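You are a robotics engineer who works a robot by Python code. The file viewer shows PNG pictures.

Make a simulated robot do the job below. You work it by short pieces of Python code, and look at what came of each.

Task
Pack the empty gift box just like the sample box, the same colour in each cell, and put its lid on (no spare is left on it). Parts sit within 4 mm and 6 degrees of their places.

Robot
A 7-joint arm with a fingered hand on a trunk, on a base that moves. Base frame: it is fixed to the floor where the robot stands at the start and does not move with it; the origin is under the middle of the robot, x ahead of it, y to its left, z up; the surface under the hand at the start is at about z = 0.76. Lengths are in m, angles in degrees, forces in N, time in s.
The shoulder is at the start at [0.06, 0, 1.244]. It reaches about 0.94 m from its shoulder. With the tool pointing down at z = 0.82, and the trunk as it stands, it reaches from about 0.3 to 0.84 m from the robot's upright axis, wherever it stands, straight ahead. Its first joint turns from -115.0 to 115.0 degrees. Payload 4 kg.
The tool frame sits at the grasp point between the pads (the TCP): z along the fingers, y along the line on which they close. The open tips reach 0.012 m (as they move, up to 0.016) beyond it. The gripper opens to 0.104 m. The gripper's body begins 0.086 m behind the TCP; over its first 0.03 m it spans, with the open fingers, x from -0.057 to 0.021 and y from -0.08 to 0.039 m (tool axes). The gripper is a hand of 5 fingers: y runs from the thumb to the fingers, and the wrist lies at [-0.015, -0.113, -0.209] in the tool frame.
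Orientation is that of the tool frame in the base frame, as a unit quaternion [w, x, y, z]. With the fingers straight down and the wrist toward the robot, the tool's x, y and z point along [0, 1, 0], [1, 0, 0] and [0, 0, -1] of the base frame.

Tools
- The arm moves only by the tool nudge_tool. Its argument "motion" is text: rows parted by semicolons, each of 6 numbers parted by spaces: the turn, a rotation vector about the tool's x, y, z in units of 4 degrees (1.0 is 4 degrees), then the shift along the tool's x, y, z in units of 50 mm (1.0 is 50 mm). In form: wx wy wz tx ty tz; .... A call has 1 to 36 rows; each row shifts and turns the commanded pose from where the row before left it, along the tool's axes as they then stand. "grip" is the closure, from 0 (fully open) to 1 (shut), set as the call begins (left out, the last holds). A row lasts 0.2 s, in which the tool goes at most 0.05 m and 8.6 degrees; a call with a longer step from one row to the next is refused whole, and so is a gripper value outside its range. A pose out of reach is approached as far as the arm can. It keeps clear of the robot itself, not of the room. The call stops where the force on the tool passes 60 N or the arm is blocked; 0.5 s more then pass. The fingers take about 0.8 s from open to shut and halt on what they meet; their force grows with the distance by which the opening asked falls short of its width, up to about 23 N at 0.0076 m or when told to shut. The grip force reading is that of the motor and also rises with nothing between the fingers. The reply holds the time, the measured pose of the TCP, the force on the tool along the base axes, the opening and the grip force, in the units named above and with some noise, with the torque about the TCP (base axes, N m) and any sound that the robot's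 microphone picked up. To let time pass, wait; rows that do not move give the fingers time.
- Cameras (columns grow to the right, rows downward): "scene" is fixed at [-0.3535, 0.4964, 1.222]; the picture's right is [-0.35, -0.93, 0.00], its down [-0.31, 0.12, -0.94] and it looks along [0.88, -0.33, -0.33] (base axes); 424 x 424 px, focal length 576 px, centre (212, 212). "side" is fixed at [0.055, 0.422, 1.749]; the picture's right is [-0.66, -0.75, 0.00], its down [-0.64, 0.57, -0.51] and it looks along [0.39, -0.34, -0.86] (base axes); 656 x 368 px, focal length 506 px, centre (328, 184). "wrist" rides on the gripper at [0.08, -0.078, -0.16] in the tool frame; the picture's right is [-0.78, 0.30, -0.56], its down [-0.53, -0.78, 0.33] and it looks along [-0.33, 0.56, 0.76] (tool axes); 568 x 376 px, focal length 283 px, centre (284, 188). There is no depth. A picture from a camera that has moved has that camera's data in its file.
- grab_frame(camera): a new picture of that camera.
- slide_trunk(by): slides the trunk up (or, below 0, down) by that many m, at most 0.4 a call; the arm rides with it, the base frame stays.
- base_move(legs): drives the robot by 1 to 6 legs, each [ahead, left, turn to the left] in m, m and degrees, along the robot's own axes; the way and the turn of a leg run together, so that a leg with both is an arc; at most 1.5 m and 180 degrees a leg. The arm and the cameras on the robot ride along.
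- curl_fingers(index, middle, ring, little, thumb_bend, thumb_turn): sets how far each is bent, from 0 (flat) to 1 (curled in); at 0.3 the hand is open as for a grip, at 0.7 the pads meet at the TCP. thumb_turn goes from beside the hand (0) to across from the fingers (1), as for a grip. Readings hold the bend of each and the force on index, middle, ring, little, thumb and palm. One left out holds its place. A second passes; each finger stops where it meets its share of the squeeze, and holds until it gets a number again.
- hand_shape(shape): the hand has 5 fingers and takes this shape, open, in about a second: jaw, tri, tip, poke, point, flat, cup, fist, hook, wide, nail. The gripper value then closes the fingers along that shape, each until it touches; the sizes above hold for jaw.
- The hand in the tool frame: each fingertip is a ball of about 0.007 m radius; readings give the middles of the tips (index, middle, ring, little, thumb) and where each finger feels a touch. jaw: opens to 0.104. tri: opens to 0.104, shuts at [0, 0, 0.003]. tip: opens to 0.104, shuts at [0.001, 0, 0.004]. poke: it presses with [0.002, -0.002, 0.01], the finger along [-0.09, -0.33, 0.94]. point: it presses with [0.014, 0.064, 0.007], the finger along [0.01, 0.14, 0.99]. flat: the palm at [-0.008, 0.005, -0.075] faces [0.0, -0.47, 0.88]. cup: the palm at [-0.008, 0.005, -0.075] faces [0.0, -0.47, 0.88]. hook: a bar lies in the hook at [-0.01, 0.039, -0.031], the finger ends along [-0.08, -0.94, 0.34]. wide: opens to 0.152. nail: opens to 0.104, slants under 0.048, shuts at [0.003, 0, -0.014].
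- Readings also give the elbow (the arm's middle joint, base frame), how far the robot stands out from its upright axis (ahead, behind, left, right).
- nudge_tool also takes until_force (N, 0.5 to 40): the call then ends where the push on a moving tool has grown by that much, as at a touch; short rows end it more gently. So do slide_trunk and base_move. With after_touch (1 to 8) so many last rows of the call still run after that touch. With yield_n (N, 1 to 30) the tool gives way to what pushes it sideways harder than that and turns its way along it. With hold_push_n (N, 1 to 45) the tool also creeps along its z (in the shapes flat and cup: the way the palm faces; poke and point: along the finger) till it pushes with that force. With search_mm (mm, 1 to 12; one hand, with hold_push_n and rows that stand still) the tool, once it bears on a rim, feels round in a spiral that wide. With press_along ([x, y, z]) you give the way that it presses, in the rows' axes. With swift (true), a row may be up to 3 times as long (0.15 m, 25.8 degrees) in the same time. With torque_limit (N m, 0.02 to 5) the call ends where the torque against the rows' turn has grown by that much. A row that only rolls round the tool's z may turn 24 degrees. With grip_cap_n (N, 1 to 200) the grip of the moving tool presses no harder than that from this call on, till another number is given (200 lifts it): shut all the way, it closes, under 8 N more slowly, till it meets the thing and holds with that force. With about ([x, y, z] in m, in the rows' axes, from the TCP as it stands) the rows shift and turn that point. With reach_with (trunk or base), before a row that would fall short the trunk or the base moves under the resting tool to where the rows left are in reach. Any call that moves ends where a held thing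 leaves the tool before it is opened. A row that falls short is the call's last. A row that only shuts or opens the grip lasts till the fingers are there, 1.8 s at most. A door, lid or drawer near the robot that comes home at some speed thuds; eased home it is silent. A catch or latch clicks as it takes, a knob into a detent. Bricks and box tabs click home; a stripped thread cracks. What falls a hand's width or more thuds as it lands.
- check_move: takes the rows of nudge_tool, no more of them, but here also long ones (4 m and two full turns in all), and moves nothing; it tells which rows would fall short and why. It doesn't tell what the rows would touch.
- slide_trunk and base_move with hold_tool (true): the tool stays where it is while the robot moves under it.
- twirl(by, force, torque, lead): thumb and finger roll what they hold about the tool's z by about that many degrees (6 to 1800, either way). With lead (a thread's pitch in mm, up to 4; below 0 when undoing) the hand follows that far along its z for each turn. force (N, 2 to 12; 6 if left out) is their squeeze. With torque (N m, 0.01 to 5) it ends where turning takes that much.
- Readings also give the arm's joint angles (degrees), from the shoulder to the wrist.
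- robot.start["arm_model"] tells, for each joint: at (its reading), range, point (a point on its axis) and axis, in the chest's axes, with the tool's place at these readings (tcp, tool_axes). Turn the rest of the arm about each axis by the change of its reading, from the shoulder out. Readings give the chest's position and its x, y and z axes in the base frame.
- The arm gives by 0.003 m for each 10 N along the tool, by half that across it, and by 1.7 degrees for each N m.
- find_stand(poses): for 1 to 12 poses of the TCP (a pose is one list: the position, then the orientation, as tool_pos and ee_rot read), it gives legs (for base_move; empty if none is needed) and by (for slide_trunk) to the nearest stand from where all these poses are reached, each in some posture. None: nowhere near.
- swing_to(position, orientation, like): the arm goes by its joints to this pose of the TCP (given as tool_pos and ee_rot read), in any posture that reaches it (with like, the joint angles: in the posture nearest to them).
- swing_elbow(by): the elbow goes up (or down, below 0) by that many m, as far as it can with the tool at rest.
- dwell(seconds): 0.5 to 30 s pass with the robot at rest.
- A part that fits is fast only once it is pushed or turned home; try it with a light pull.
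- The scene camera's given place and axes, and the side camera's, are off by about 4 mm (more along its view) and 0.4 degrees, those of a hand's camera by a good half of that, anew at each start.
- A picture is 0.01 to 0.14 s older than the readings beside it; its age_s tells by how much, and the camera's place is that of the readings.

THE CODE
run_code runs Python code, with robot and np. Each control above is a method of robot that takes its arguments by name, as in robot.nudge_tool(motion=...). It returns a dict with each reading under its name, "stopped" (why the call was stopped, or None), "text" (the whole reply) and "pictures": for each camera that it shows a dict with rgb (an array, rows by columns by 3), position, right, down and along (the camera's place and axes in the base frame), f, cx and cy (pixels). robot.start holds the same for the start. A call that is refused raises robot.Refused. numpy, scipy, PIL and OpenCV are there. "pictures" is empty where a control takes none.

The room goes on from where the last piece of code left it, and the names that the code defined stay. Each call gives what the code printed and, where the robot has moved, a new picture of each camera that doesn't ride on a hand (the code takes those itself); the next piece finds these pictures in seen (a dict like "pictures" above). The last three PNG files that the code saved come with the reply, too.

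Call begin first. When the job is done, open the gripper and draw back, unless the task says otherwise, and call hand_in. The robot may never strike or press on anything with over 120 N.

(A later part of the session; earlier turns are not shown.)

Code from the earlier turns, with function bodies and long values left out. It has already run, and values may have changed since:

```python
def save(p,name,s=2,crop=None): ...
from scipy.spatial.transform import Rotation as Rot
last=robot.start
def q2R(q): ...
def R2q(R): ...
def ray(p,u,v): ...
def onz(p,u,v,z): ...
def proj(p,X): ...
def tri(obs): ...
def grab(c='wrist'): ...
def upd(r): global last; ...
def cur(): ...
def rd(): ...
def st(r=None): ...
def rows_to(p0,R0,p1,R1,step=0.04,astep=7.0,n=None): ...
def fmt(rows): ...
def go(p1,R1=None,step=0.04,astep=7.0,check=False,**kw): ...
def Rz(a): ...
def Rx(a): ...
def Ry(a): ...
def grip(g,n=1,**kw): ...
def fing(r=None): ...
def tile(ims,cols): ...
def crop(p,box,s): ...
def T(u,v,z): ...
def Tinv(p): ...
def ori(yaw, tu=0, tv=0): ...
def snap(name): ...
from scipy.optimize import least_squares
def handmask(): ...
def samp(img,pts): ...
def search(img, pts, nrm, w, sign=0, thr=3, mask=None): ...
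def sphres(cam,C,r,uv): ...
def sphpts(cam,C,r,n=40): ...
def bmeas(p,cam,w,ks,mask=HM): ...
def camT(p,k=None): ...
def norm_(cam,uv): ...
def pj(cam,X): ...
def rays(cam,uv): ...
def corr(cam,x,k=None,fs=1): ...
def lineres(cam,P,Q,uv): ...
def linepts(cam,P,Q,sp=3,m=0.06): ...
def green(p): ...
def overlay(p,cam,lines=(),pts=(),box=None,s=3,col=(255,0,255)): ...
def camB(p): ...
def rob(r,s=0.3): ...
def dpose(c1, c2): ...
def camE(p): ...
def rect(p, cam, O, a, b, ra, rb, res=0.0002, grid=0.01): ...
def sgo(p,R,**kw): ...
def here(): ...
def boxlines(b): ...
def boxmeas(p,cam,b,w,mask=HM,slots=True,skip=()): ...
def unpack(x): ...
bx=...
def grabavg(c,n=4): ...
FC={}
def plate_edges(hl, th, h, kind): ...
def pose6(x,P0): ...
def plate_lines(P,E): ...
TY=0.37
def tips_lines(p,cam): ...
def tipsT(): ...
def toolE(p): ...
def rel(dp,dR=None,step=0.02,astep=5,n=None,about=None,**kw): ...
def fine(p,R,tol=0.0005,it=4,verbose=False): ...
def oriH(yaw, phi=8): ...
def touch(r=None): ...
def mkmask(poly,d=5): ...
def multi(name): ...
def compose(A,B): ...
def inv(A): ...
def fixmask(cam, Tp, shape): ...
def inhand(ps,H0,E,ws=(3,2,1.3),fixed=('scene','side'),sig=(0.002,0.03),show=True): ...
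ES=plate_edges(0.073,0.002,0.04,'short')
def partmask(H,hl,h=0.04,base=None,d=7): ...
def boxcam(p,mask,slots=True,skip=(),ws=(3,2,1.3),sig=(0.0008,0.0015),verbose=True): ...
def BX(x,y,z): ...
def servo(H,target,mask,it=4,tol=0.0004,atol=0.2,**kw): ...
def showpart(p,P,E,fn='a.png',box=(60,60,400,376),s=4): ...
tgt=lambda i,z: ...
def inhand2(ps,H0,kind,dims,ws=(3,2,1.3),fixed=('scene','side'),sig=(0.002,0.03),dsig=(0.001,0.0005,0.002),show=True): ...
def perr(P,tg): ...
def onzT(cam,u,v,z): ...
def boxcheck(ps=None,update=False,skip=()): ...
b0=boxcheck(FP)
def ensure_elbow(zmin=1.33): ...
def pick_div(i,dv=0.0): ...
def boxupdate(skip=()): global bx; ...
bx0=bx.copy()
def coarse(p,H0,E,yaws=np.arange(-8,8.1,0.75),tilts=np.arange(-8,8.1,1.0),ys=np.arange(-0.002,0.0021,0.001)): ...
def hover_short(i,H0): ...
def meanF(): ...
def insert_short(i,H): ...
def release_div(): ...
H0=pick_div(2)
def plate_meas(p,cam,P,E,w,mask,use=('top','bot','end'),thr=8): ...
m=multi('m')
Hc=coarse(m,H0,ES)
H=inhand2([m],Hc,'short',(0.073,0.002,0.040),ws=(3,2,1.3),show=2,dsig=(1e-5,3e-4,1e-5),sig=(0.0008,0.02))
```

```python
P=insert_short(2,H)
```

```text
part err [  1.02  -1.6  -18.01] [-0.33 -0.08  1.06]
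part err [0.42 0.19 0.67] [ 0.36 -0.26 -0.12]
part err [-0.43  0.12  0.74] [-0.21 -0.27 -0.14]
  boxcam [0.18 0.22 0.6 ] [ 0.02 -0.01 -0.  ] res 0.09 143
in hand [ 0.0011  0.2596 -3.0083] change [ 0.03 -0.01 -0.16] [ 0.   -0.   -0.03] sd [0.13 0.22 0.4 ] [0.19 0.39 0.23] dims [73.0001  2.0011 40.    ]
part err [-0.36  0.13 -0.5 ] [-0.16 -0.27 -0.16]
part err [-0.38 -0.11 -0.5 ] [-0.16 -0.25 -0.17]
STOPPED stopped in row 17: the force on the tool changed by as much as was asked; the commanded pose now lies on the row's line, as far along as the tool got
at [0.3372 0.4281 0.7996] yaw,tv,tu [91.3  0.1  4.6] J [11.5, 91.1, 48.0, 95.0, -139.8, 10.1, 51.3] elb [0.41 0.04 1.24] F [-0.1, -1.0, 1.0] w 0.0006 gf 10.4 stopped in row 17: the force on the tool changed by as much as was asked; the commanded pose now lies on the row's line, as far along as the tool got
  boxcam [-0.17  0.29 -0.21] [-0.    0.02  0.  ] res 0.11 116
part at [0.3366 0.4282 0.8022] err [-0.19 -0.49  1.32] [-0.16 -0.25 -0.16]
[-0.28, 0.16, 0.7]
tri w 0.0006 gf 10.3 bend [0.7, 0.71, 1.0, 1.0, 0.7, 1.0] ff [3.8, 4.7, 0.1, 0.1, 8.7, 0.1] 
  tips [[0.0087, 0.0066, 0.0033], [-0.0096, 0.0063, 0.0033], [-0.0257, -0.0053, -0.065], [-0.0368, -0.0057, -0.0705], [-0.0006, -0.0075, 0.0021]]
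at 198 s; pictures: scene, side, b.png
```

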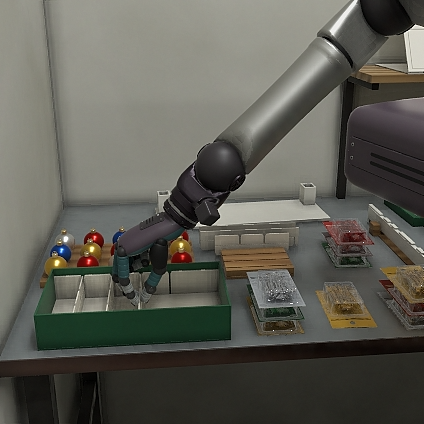

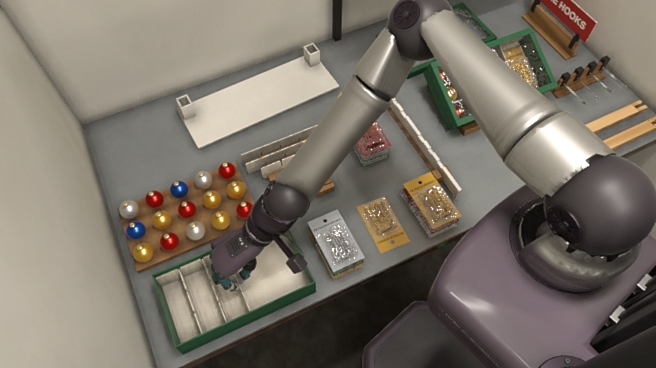

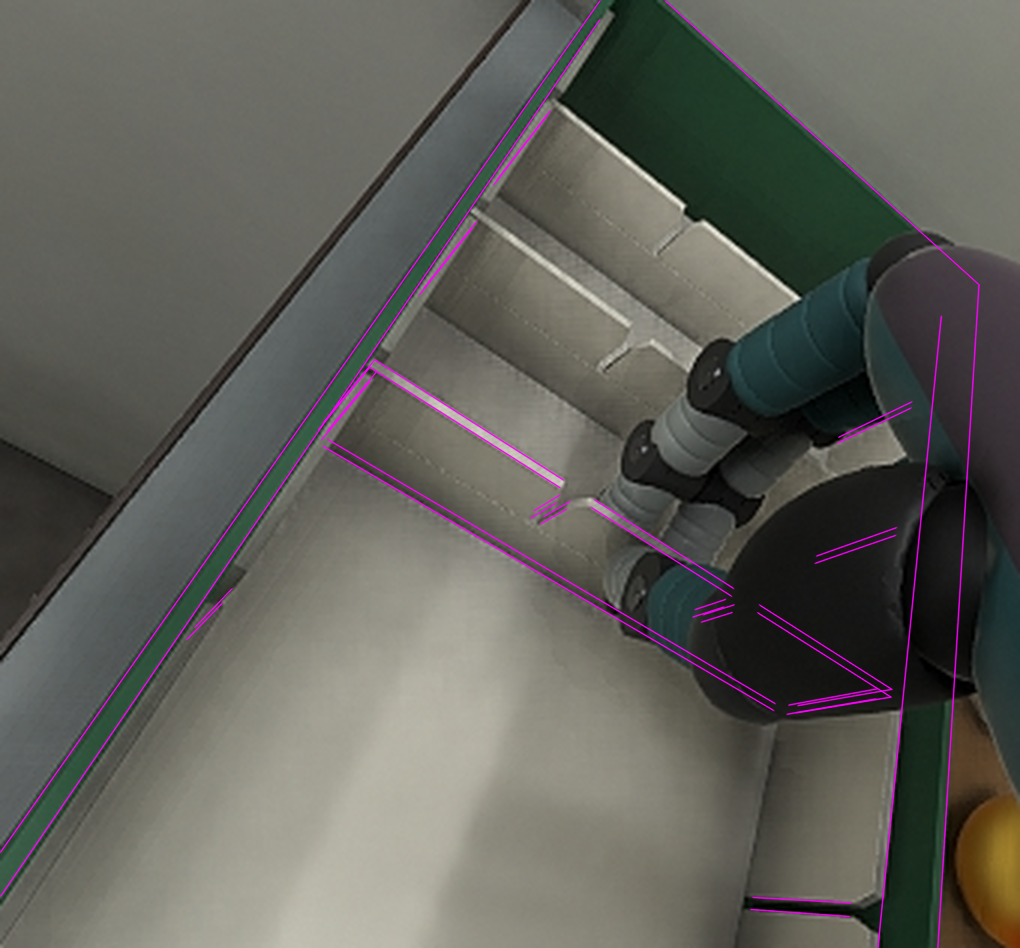

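```python
release_div()
H0=pick_div(3); boxupdate()
H=hover_short(3,H0)
```

```text
at [0.5563 0.2176 0.8696] yaw,tv,tu [ 0.1 -8.  -0.2] J [7.6, 66.2, 23.2, 102.6, -139.2, 44.2, 144.6] elb [0.37 0.06 1.38] F [0.2, 0.4, -0.7] w 0.011 gf 0.1 
box [0.3363 0.4336 0.133 ] shift mm/deg [-0.09 -0.09 -0.05]
fine err [-0.52 -0.13 -1.57] [-0.13  0.05 -0.26]
at [0.554  0.2154 0.8031] yaw,tv,tu [ 0.6 -8.   0.2] J [7.9, 77.3, 22.5, 96.2, -146.6, 46.8, 148.0] elb [0.4  0.06 1.32] F [-0.3, -0.3, -0.2] w 0.0058 gf 0.0 
tri w 0.0001 gf 9.9 bend [0.7, 0.7, 1.0, 1.0, 0.7, 1.0] ff [3.9, 5.3, 0.0, 0.0, 9.1, 0.0] 
  tips [[0.008, 0.0061, 0.0034], [-0.0079, 0.0057, 0.0037], [-0.025, -0.0063, -0.0652], [-0.0369, -0.0057, -0.07], [0.0001, -0.0057, 0.0031]]
['touch: [[0.008, 0.0012, 0.0037], [-0.0073, 0.001, 0.0028], -, -, [0.0, -0.0011, 0.0031]]']
[0.5538 0.2155 0.8036]
at [0.5557 0.2174 0.8875] yaw,tv,tu [ 0.6 -4.7  0. ] J [8.2, 62.5, 23.1, 102.8, -133.5, 38.6, 139.4] elb [0.37 0.06 1.4 ] F [-0.3, 0.5, -0.1] w 0.0001 gf 10.1 
tri w 0.0001 gf 10.1 bend [0.7, 0.7, 1.0, 1.0, 0.7, 1.0] ff [4.0, 5.0, 0.1, 0.0, 9.1, 0.1] 
  tips [[0.008, 0.0061, 0.0034], [-0.0075, 0.0065, 0.0031], [-0.0248, -0.0041, -0.0655], [-0.0374, -0.0064, -0.0691], [0.0001, -0.0057, 0.0031]]
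box [0.3363 0.4337 0.1528] shift mm/deg [-0.09 -0.07 -0.03]
at [0.3363 0.3809 0.8766] yaw,tv,tu [90.2 -0.   4.8] J [15.9, 75.0, 44.9, 108.5, -163.9, 7.3, 84.1] elb [0.4  0.01 1.33] F [0.4, -0.3, -0.4] w 0.0001 gf 9.6 
  boxcam [-0.25 -0.01  0.26] [ 0.03  0.02 -0.02] res 0.08 122
coarse (np.float64(19.37237990179323), np.float64(1.0), np.float64(-1.0), np.float64(0.001))
in hand [ 1.3984 -0.0876 -2.755 ] change [ 0.19 -0.2  -0.68] [-0.14  1.39 -0.7 ] sd [0.18 0.29 0.57] [0.19 0.54 0.27] dims [73.0003  2.0001 40.    ]
0 w [('top', 37, 0.0), ('bot', 49, 0.03), ('slot', 5, -0.4), ('top', 37, 0.02), ('end', 9, 0.12)]
0 scene [('bot', 15, 0.54), ('end', 10, -0.51)]
0 side [('bot', 13, -0.35)]
(array([ 0.0014, -0.0001, -0.0028]), array([[ 0.9996,  0.0082, -0.0259],
       [ 0.0101, -0.9974,  0.072 ],
       [-0.0253, -0.0722, -0.9971]]))
at 228 s; pictures: scene, side, a.png
```

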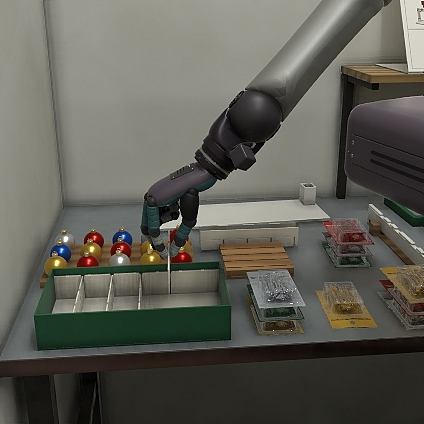

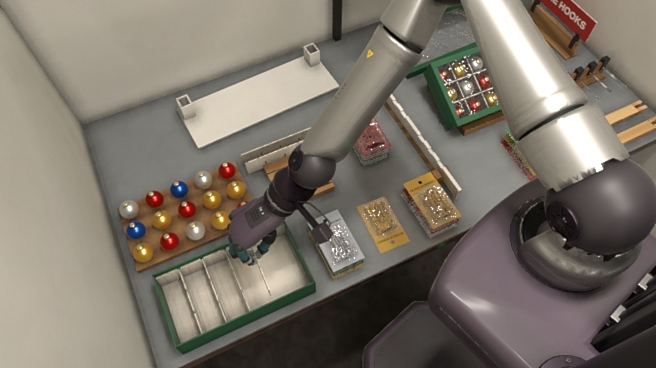

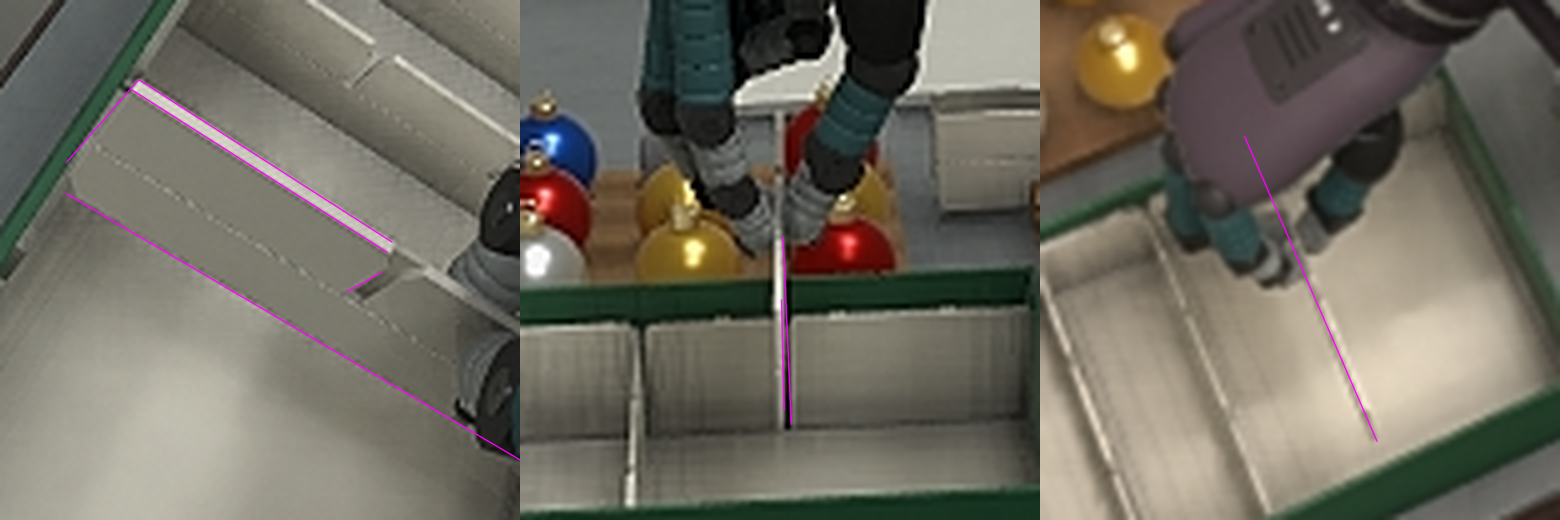

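```python
upd(robot.swing_elbow(by=-0.04)); here()
sgo((0.3356,0.495,0.88),oriH(TY+90,4.5)); here()
m=multi('m'); boxcam(m,partmask(H,0.073,d=17))
Hc=coarse(m,H0,ES)
H=inhand2([m],Hc,'short',(0.073,0.002,0.040),ws=(3,2,1.3),show=2,dsig=(1e-5,1e-5,1e-5),sig=(0.0008,np.array([0.02,0.006,0.02]))); print(H)
```

```text
at [0.3362 0.381  0.8765] yaw,tv,tu [90.2  0.2  4.7] J [22.3, 81.5, 53.3, 108.8, -125.2, 13.2, 38.6] elb [ 0.4  -0.02  1.29] F [0.7, -0.1, -0.1] w 0.0001 gf 9.8 
at [0.3341 0.4954 0.88  ] yaw,tv,tu [90.2  0.2  4.7] J [3.0, 80.3, 51.8, 93.5, -111.3, 12.0, 37.2] elb [0.39 0.09 1.3 ] F [0.3, -0.4, 0.5] w 0.0001 gf 10.3 
  boxcam [ 0.15 -0.39 -0.13] [-0.02 -0.01 -0.01] res 0.07 101
coarse (np.float64(24.29706035216109), np.float64(1.75), np.float64(-1.0), np.float64(0.001))
in hand [ 1.37    0.2686 -2.2866] change [ 0.15  0.14 -0.21] [-0.17 -0.16 -0.34] sd [0.16 0.29 0.54] [0.18 0.3  0.19] dims [73.0001  2.0022 40.    ]
0 w [('top', 37, -0.15), ('bot', 50, 0.01), ('slot', 4, -0.12), ('top', 37, 0.21), ('end', 12, 0.11)]
0 scene [('bot', 16, 0.0), ('end', 11, 0.05)]
0 side [('top', 9, 0.1)]
(array([ 0.0014,  0.0003, -0.0023]), array([[ 0.9996,  0.0295, -0.0005],
       [ 0.0294, -0.997 ,  0.0713],
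       [ 0.0016, -0.0713, -0.9975]]))
at 232 s; pictures: scene, side, a.png
```

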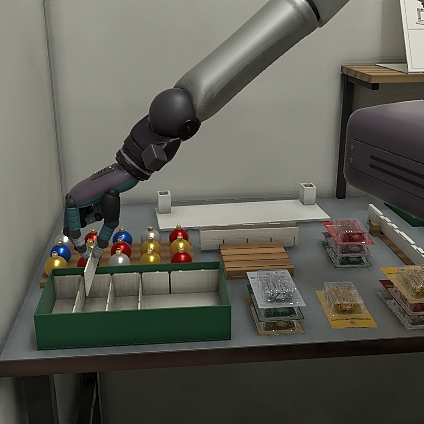

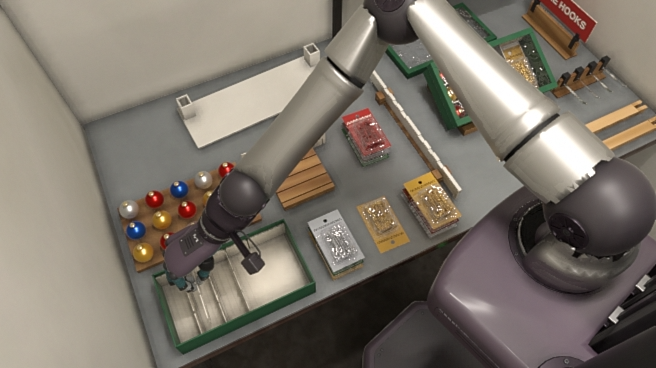

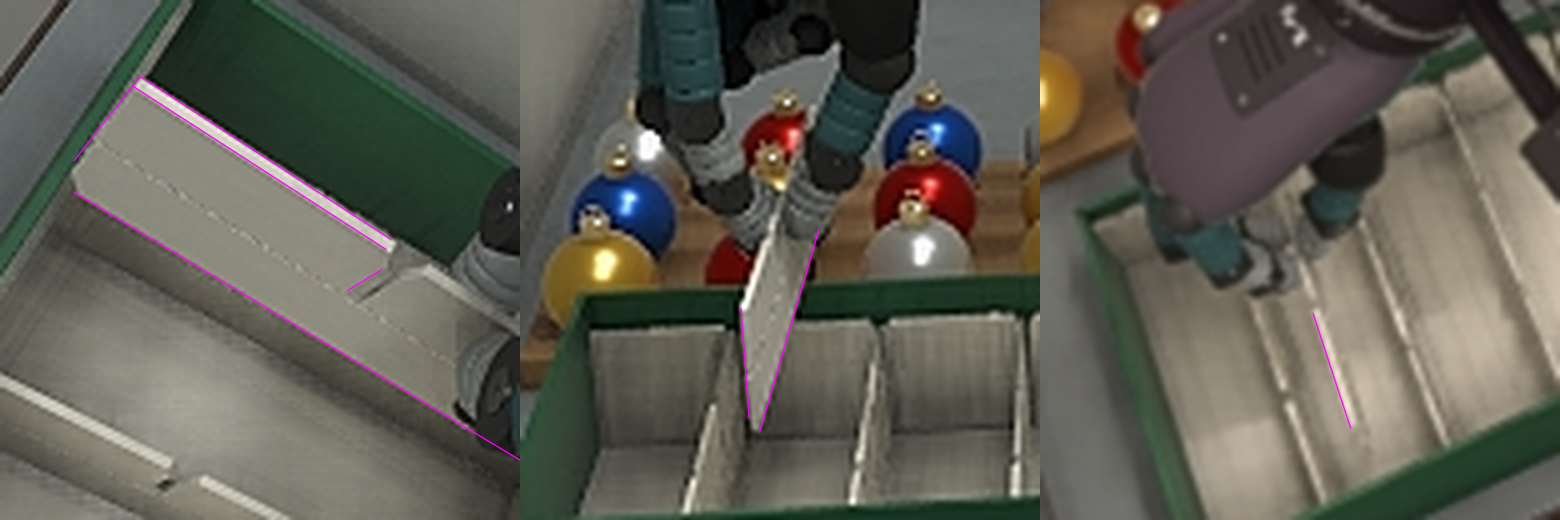

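```python
def insert_short(i,H,fixed=('scene','side')):
    PM=partmask(H,0.073)
    p,P=servo(H,tgt(i,0.862),PM,it=3,tol=0.0006,atol=0.3,verbose=False)
    m=multi('m'); boxcam(m,PM)
    H=inhand2([m],H,'short',(0.073,0.002,0.040),ws=(3,2,1.3),fixed=fixed,show=0,dsig=(1e-5,1e-5,1e-5),sig=(0.0004,np.array([0.012,0.004,0.012])))
    p,P=servo(H,tgt(i,0.861),PM,it=3,tol=0.0006,atol=0.4,verbose=False)
    r=rel([0,0,0.8485-P[0][2]],step=0.003,until_force=2.5)
    if r['stopped']: raise Exception('early touch')
    p,P=servo(H,tgt(i,0.8485),PM,it=3,tol=0.0007,atol=0.5,verbose=False)
    r=rel([0,0,0.800-P[0][2]],step=0.003,until_force=4); here()
    p=snap('t'); boxcam(p,PM); P=compose(toolE(p),H); perr(P,tgt(i,0.8035)); print(meanF()); fing()
    showpart(p,P,ES,'b.png',s=3)
    return P
sgo((0.3356,0.38,0.875),oriH(TY+91.5,4.5)); here()
P=insert_short(3,H,fixed=())
```

```text
at [0.3384 0.3796 0.8754] yaw,tv,tu [92.2 -0.3  4.2] J [21.2, 80.0, 51.9, 108.3, -121.1, 11.3, 34.2] elb [ 0.4  -0.02  1.3 ] F [0.2, 0.7, 0.3] w 0.0001 gf 9.3 
part err [  1.32  -0.07 -15.14] [-0.07  0.35 -0.3 ]
part err [-0.73  0.51 -0.09] [-0.1  -0.17 -0.35]
part err [0.04 0.   0.22] [-0.01 -0.23  0.11]
  boxcam [-0.18  0.09 -0.11] [-0.01  0.02 -0.  ] res 0.10 124
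in hand [ 2.4192  0.2161 -2.3752] change [ 1.05 -0.05 -0.09] [0.78 0.09 0.35] sd [0.13 0.2  0.34] [0.17 0.21 0.18] dims [73.0008  2.0016 40.0001]
part err [ 1.4   0.34 -1.14] [ 0.78 -0.31  0.44]
part err [ 0.52  0.19 -0.63] [-0.06  0.25  0.48]
part err [-0.34 -0.66  0.1 ] [0.04 0.23 0.  ]
part err [ 1.84 -0.31  0.63] [-0.11  0.13  0.03]
part err [-1.64 -1.62  0.77] [-0.01 -0.32 -0.46]
part err [-0.52  0.41 -0.18] [ 0.01  0.11 -0.04]
STOPPED stopped in row 6: the force on the tool changed by as much as was asked; the commanded pose now lies on the row's line, as far along as the tool got
at [0.34   0.3776 0.8368] yaw,tv,tu [92.3 -0.1  4.8] J [22.6, 88.0, 51.7, 104.6, -125.6, 12.3, 31.8] elb [ 0.4  -0.03  1.25] F [-0.8, -0.3, 0.0] w 0.0002 gf 9.8 stopped in row 6: the force on the tool changed by as much as was asked; the commanded pose now lies on the row's line, as far along as the tool got
  boxcam [-1.58  0.96  0.07] [0.1  0.11 0.01] res 0.16 77
part at [0.3357 0.3792 0.8381] err [  0.81   0.44 -34.64] [ 0.04  0.03 -0.03]
[-0.26, -0.05, 0.93]
tri w 0.0002 gf 10.2 bend [0.7, 0.71, 1.0, 1.0, 0.71, 1.0] ff [4.1, 4.2, 0.0, 0.0, 8.4, 0.0] 
  tips [[0.008, 0.0061, 0.0034], [-0.0105, 0.0056, 0.0025], [-0.0248, -0.0041, -0.0655], [-0.0374, -0.0064, -0.0691], [-0.0017, -0.0059, 0.0027]]
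at 246 s; pictures: scene, side, b.png
```

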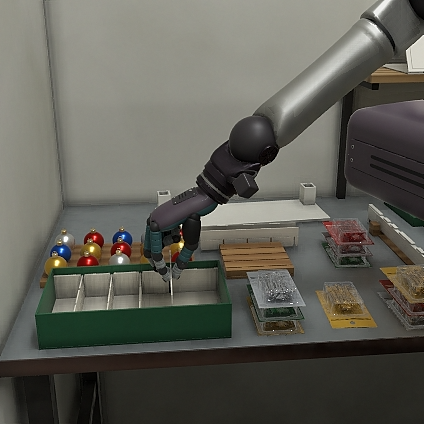

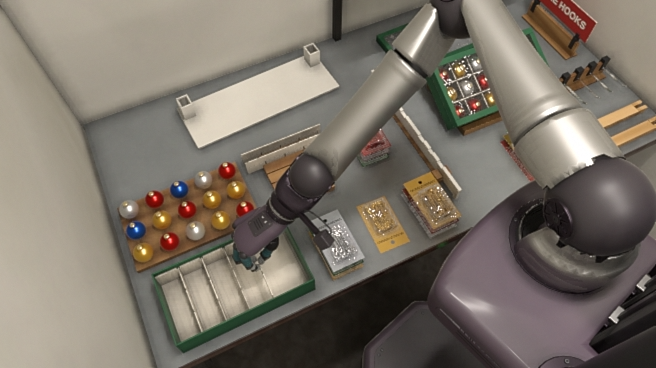

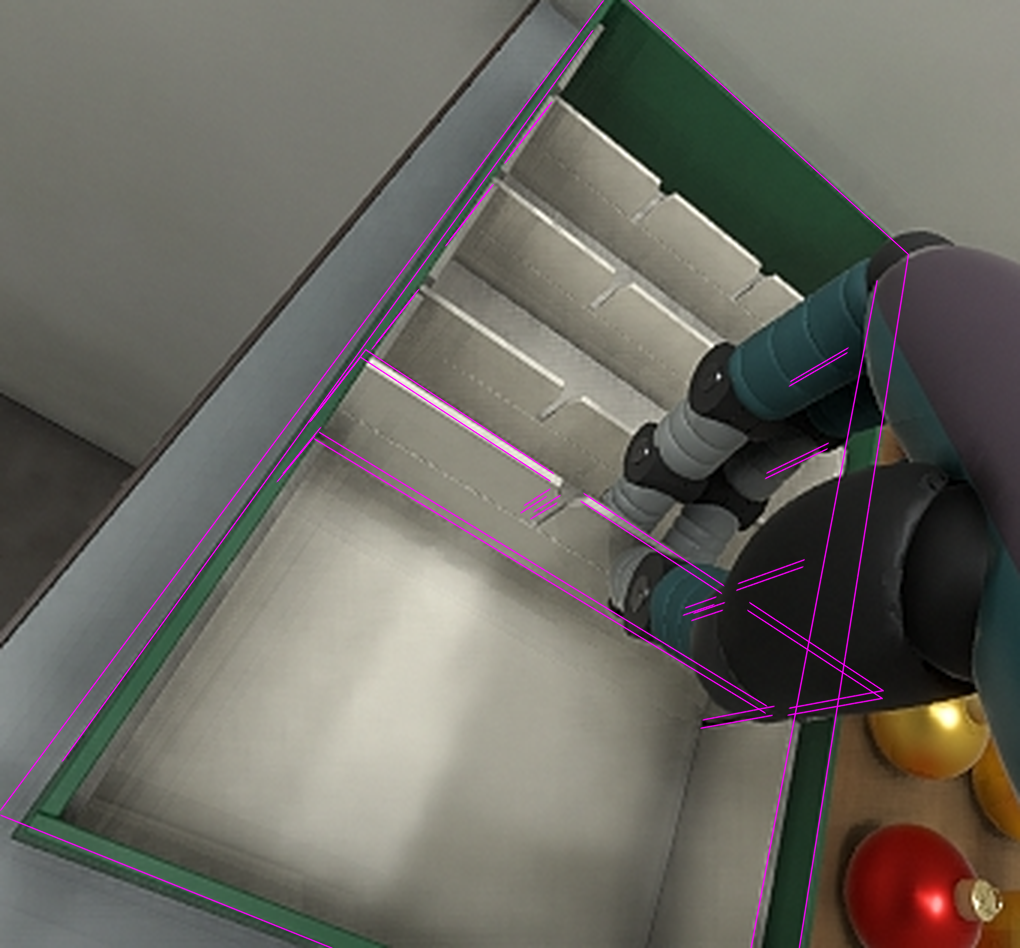

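```python
rel([0,0,0.03],step=0.004,until_force=3); here()
sgo((0.3356,0.495,0.885),oriH(TY+91.5,4.5)); here()
def boxcheck(ps=None,skip=(),ws=(2.5,1.5,1.5)):
    ps=ps or {c:grabavg(c,4) for c in ('scene','side')}
    b=bx.copy()
    for w in ws:
        M={c:boxmeas(ps[c],FC[c],b,w,None,w<2,skip) for c in ps}
        def f(x):
            L=boxlines(np.r_[x,bx[3:]]); return np.concatenate([rob(lineres(FC[c],L[k][0],L[k][1],uv),0.2) for c in M for k,uv in M[c]])
        s=least_squares(f,b[:3],x_scale=[1e-3,1e-3,0.3]); b[:3]=s.x
    print('box',b[:3],'shift mm/deg',((b-bx)[:3]*[1000,1000,1]).round(2),'res %.2f'%np.median(np.abs(s.fun)))
    return b
m=multi('m')
b=boxcheck({c:m[c] for c in ('scene','side')},skip=('sl',),ws=(5,4,3,2,1.5)); L=boxlines(b)
ls=[L[k][:2] for k in L if k[0] in('ou','ov')]
tile([overlay(m['scene'],FC['scene'],ls,[],(20,220,250,360),5),overlay(m['side'],FC['side'],ls,[],(130,210,330,360),5)],1).save('a.png')
overlay(m,camE(m),ls,[],(60,60,400,376),3).save('b.png')
```

```text
at [0.3406 0.3783 0.8667] yaw,tv,tu [92.2 -0.2  4.9] J [22.2, 82.4, 52.1, 107.3, -121.3, 11.3, 32.1] elb [ 0.4  -0.02  1.28] F [-0.2, -0.6, 0.2] w 0.0001 gf 10.4 
at [0.3346 0.4931 0.8845] yaw,tv,tu [91.7  0.2  4.4] J [2.3, 78.6, 50.8, 93.5, -104.1, 10.7, 30.6] elb [0.39 0.1  1.31] F [-0.3, 0.9, -0.1] w 0.0001 gf 10.4 
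box [0.3396 0.4332 0.9272] shift mm/deg [ 3.23 -0.5   0.79] res 0.20
at 250 s; pictures: scene, side, a.png, b.png
```

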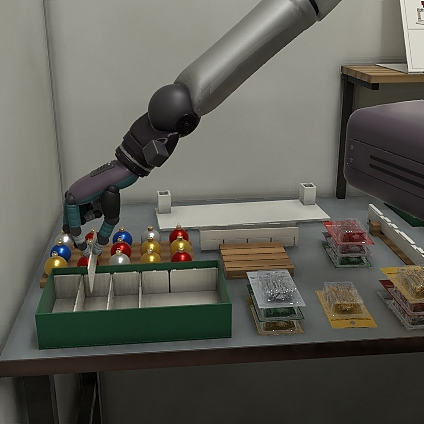

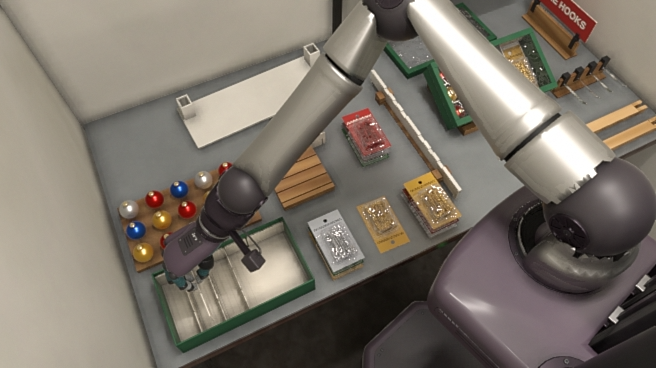

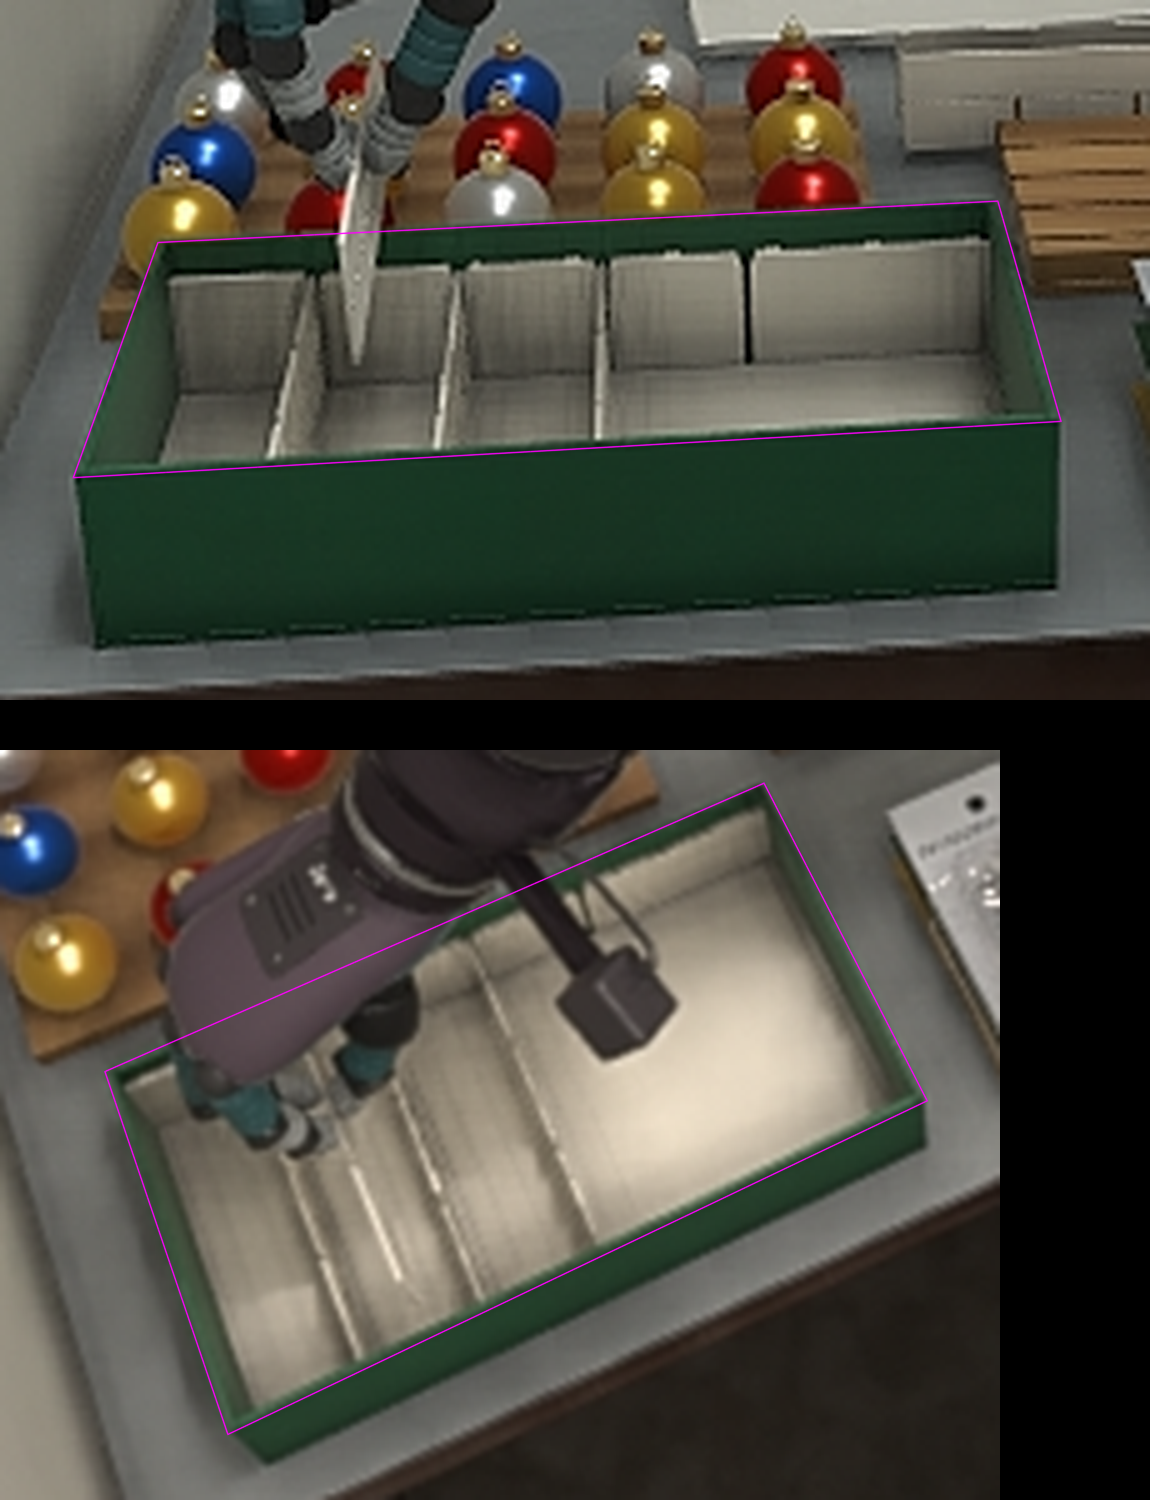

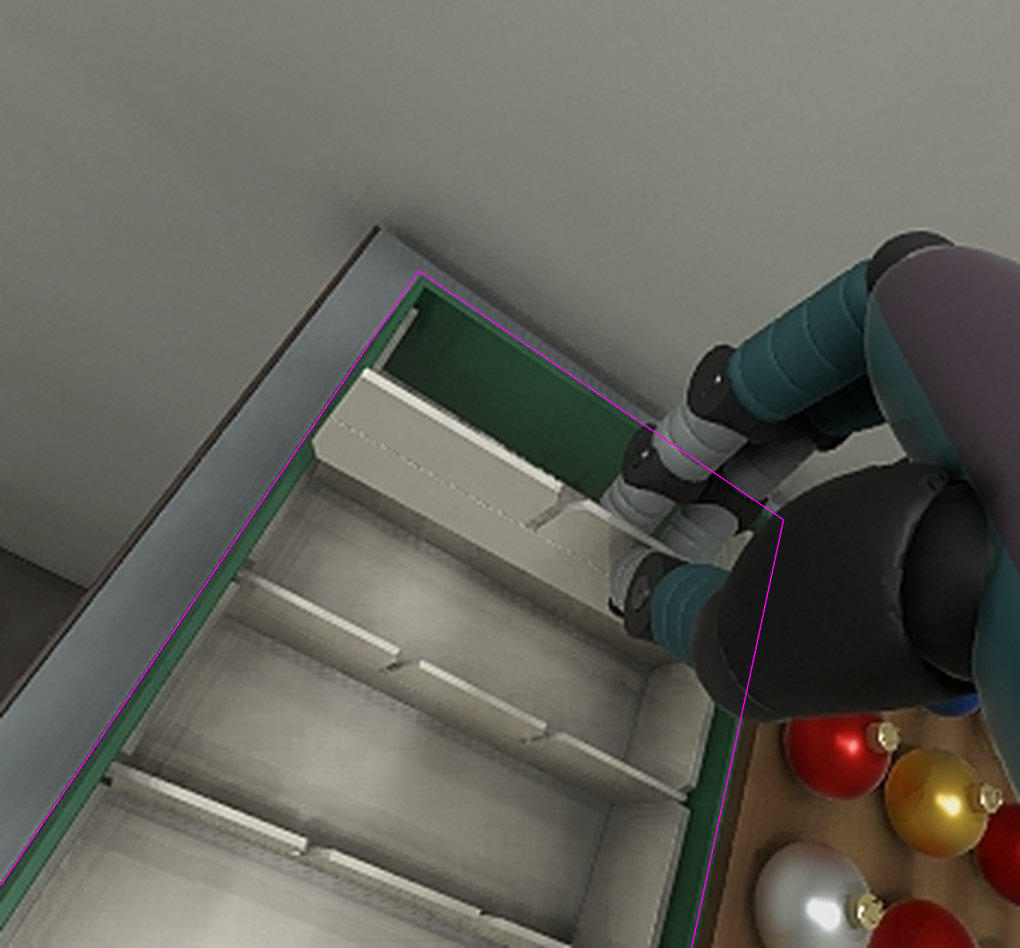

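```python
bx[:3]=b[:3]-(b0[:3]-bx0[:3]); print(bx[:3])
boxcam(m,partmask(H,0.073,d=17)); fing()
Hc=coarse(m,H,ES,yaws=np.arange(-5,5.1,0.5),tilts=np.arange(-4,4.1,1.0))
H=inhand2([m],Hc,'short',(0.073,0.002,0.040),ws=(3,2,1.3),show=2,dsig=(1e-5,1e-5,1e-5),sig=(0.001,np.array([0.02,0.01,0.02]))); print(H)
showpart(m,compose(toolE(m),H),ES,'b.png',s=3)
```

```text
[0.3397 0.4333 0.9165]
  boxcam [-0.69  0.35 -0.07] [0.02 0.04 0.01] res 0.07 101
tri w 0.0001 gf 10.0 bend [0.7, 0.7, 1.0, 1.0, 0.71, 1.0] ff [4.1, 3.8, 0.0, 0.1, 7.8, 0.0] 
  tips [[0.008, 0.0061, 0.0034], [-0.009, 0.007, 0.004], [-0.0248, -0.0041, -0.0655], [-0.0374, -0.0064, -0.0691], [-0.0017, -0.0059, 0.0027]]
coarse (np.float64(20.884565121169693), np.float64(-2.0), np.float64(2.0), np.float64(0.0))
in hand [ 0.4151  0.2893 -2.7402] change [-0.97 -0.15 -0.47] [-0.42 -0.28 -0.12] sd [0.14 0.29 0.59] [0.18 0.39 0.21] dims [73.      2.0024 40.    ]
0 w [('top', 37, -0.19), ('bot', 49, 0.01), ('slot', 5, -0.04), ('top', 34, 0.31), ('end', 13, -0.0)]
0 scene [('bot', 15, 0.04), ('end', 11, -0.02)]
0 side [('top', 9, 0.11)]
(array([ 0.0004,  0.0003, -0.0027]), array([[ 0.9999, -0.0068,  0.0084],
       [-0.0076, -0.9951,  0.0988],
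       [ 0.0076, -0.0988, -0.9951]]))
at 250 s; pictures: a.png, b.png
```

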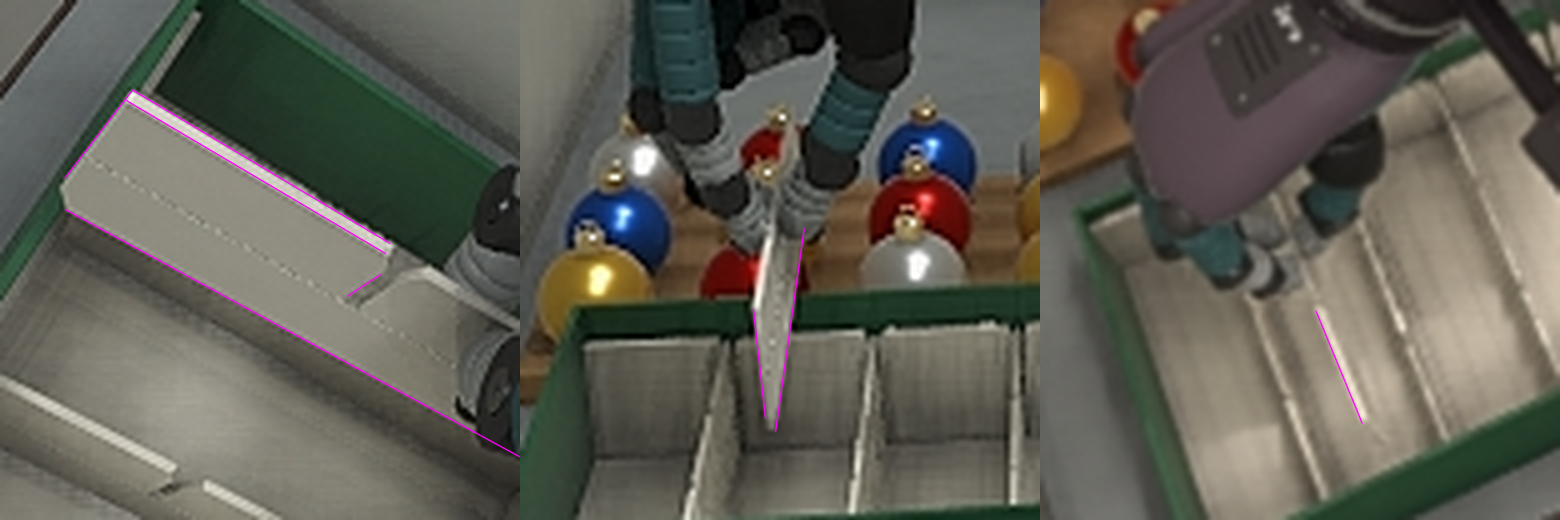

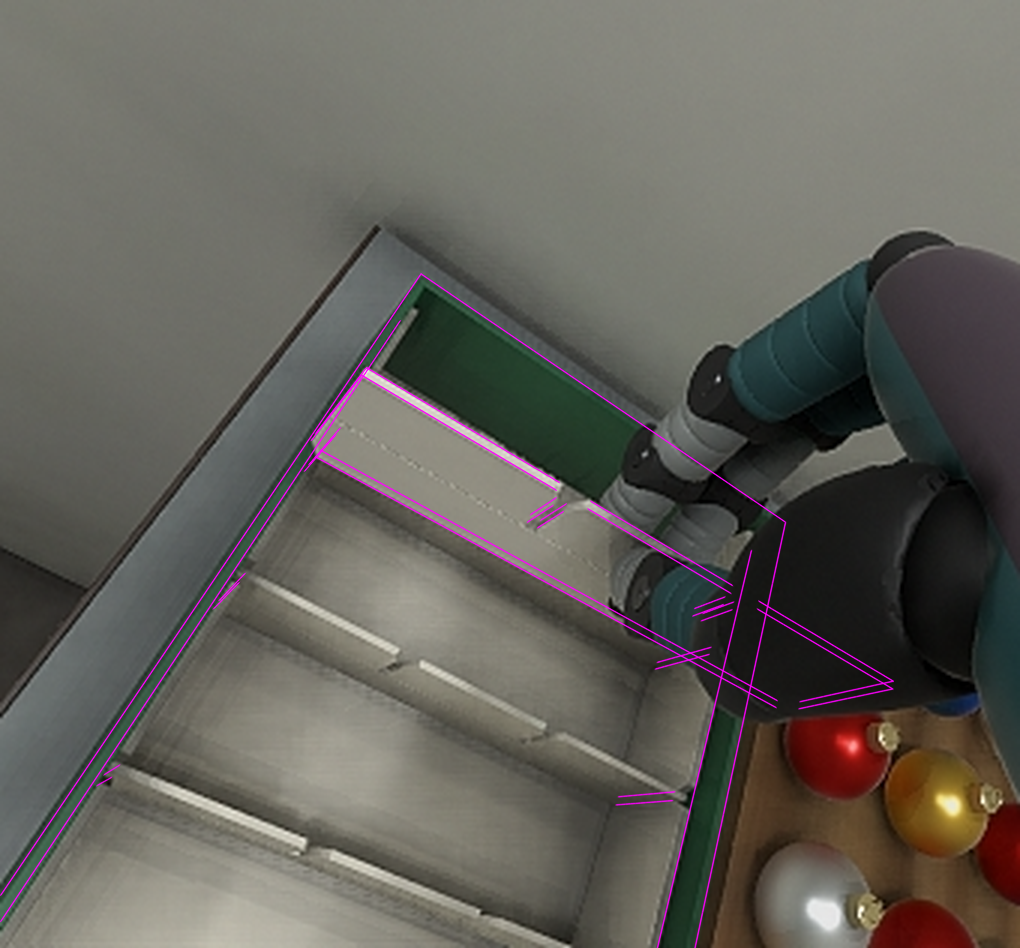

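```python
filled=[('sl',s,i,e) for s in(1,-1) for i in range(3) for e in (1,-1)]
def servo(H,target,mask,it=4,tol=0.0004,atol=0.2,**kw):
    for i in range(it):
        p=snap('t'); boxcam(p,mask,**kw); Tp=toolE(p); P=compose(Tp,H)
        e=target[0]-P[0]; dR=target[1]@P[1].T; a=np.degrees(Rot.from_matrix(dR).as_rotvec())
        print('part err',(e*1000).round(2),a.round(2))
        if (np.abs(e[:2]).max()<tol and abs(e[2])<0.0015 and np.abs(a).max()<atol) or i==it-1: break
        g=1.0 if np.linalg.norm(e)>0.003 else 0.7
        Tg=(P[0]+g*e,Rot.from_rotvec(np.radians(a)*(1 if np.abs(a).max()>1 else 0.7)).as_matrix()@P[1])
        T1=compose(Tg,inv(H)); rel(T1[0]-Tp[0],T1[1]@Tp[1].T,step=0.01,astep=2)
    return p,P
PM=partmask(H,0.073)
sgo((0.340,0.38,0.875),oriH(90.5,5.6)); here()
p,P=servo(H,tgt(3,0.862),PM,it=6,tol=0.0005,atol=0.3,skip=filled)
showpart(p,P,ES,'b.png',box=(60,130,340,376),s=5)
```

```text
at [0.3403 0.3808 0.8754] yaw,tv,tu [90.6  0.3  5.6] J [23.6, 83.0, 54.2, 108.2, -122.1, 13.0, 33.5] elb [ 0.4  -0.03  1.28] F [-0.9, -0.3, -0.1] w 0.0001 gf 10.2 
  boxcam [-0.76  0.14 -0.16] [0.02 0.05 0.01] res 0.08 125
part err [  2.04  -1.95 -16.22] [ 0.13  0.21 -0.07]
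  boxcam [-0.35  0.18  0.25] [-0.    0.02  0.02] res 0.12 126
part err [-0.65  0.25  0.51] [ 0.17  0.26 -0.02]
  boxcam [-0.34  0.19  0.28] [0.   0.02 0.02] res 0.13 126
part err [-0.55  0.26  0.48] [ 0.17  0.26 -0.02]
  boxcam [-0.31  0.02  0.52] [ 0.02  0.02 -0.  ] res 0.14 128
part err [ 0.31  0.14 -0.07] [-0.31 -0.23 -0.07]
  boxcam [-0.14  0.03  0.15] [-0.    0.    0.01] res 0.08 127
part err [ 0.19 -0.66 -0.28] [0.26 0.12 0.03]
  boxcam [-0.57  0.38 -0.38] [-0.04  0.03  0.04] res 0.14 127
part err [-0.    0.85 -0.14] [-0.32 -0.01 -0.05]
at 257 s; pictures: scene, side, b.png
```

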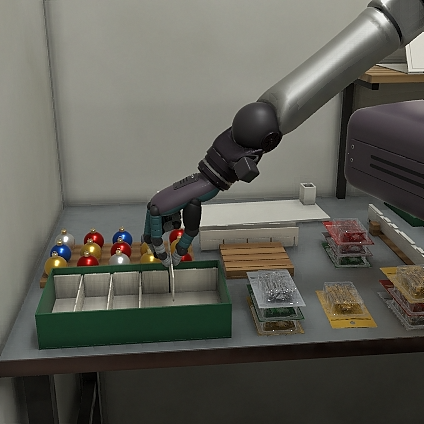

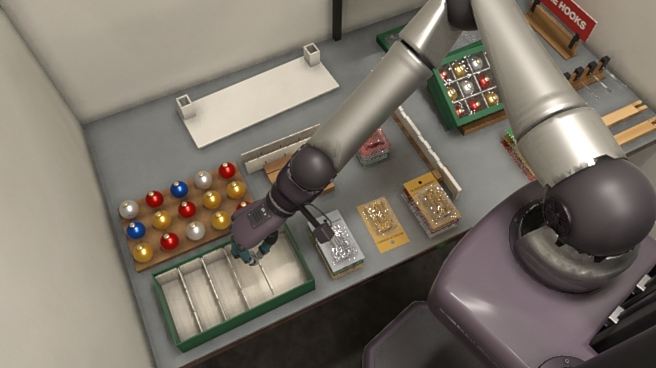

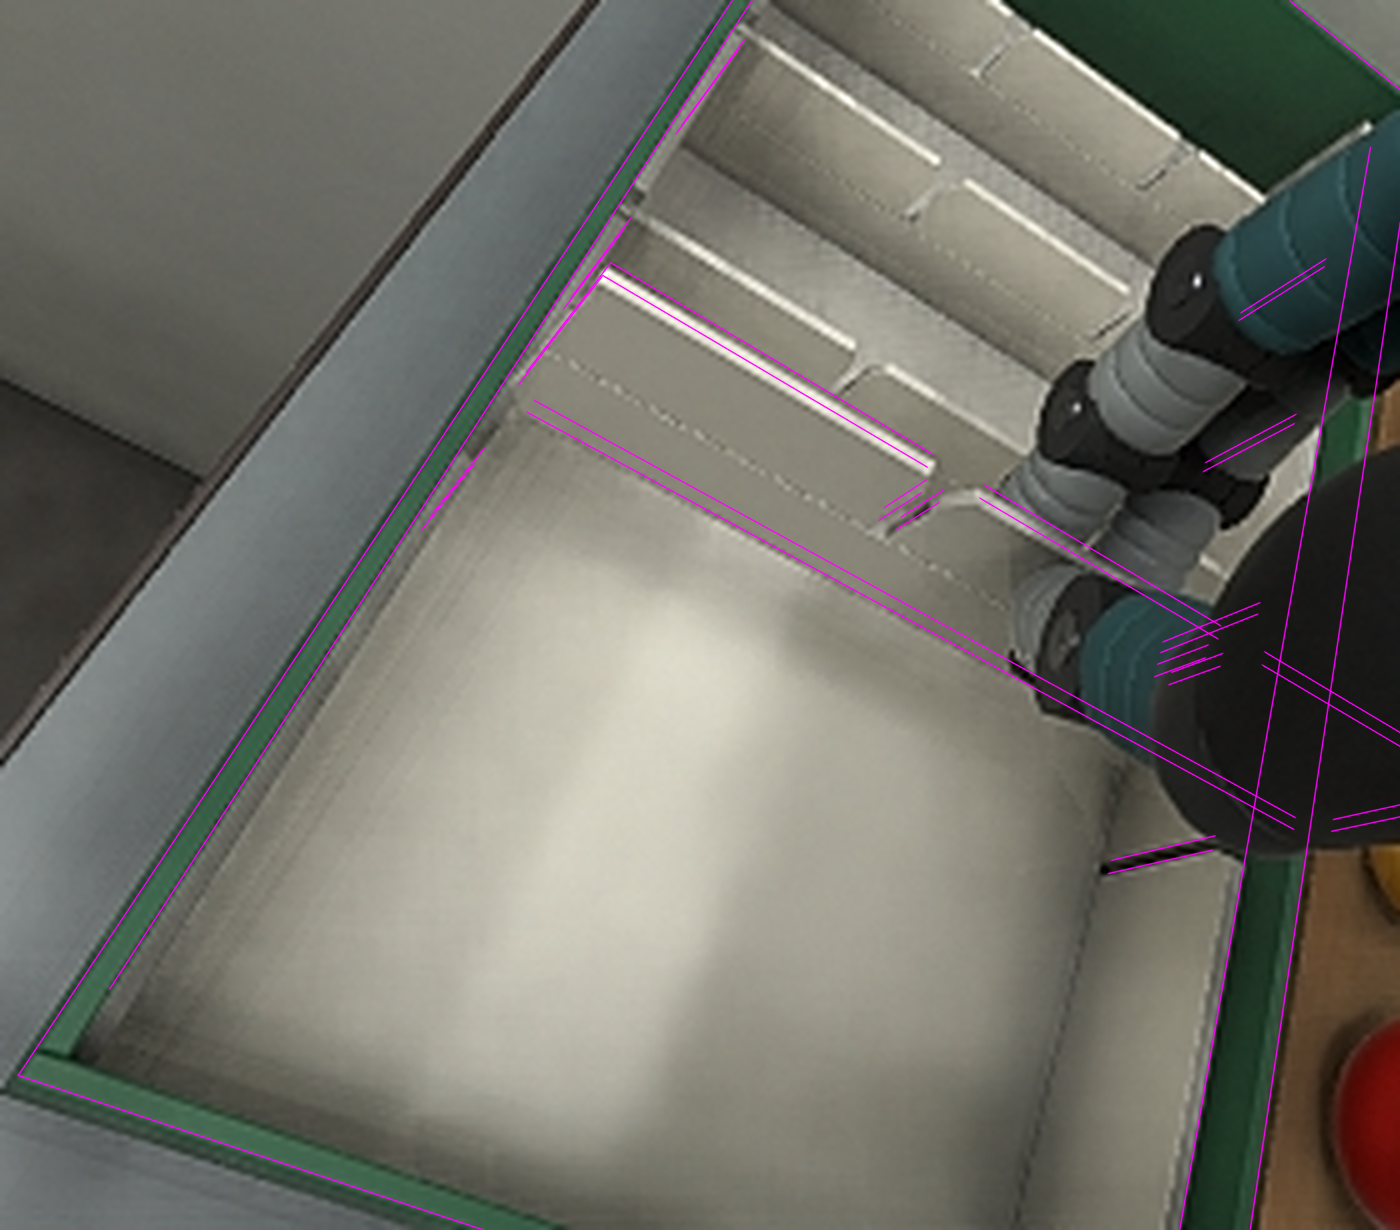

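```python
def refit_yaw(H,kind='short',dims=(0.073,0.002,0.04)):
    m=snap('m')
    return inhand2([m],H,kind,dims,ws=(2.5,1.5,1.3),fixed=(),show=0,dsig=(1e-5,1e-5,1e-5),sig=(np.array([0.00005,0.0003,0.0001]),np.array([0.004,0.0005,0.02])))
H=refit_yaw(H)
p,P=servo(H,tgt(3,0.862),PM,it=5,tol=0.0006,atol=0.4,skip=filled)
H=refit_yaw(H); P=compose(toolE(p),H); perr(P,tgt(3,0.862))
r=rel([0,0,0.8485-P[0][2]],step=0.003,until_force=2.5)
p=snap('t'); boxcam(p,PM,skip=filled); P=compose(toolE(p),H); perr(P,tgt(3,0.8485))
showpart(p,P,ES,'b.png',box=(60,130,340,376),s=5)
```

```text
in hand [ 0.4371 -0.3134 -2.7034] change [ 0.02 -0.6   0.04] [-0.07  0.   -0.28] sd [0.05 0.13 0.1 ] [0.13 0.03 0.14] dims [73.0009  2.0011 39.9999]
  boxcam [-0.57  0.4  -0.39] [-0.04  0.03  0.04] res 0.15 127
part err [-0.12  1.48 -0.02] [-0.38  0.01 -0.32]
  boxcam [-0.7  -0.62  0.09] [ 0.01  0.04 -0.02] res 0.10 125
part err [-0.12 -0.28  0.6 ] [ 0.19 -0.06  0.24]
in hand [ 0.4633 -0.4532 -2.69  ] change [ 0.03 -0.14  0.01] [-0.09  0.    0.15] sd [0.05 0.13 0.1 ] [0.13 0.03 0.14] dims [73.001   2.0011 39.9999]
part at [0.3407 0.3794 0.8614] err [-0.1  -0.14  0.63] [ 0.1  -0.07  0.39]
  boxcam [-0.29  0.19  0.14] [0.   0.02 0.01] res 0.14 101
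part at [0.3414 0.3798 0.8482] err [-0.83 -0.49  0.28] [ 0.04 -0.08  0.37]
at 262 s; pictures: scene, side, b.png
```

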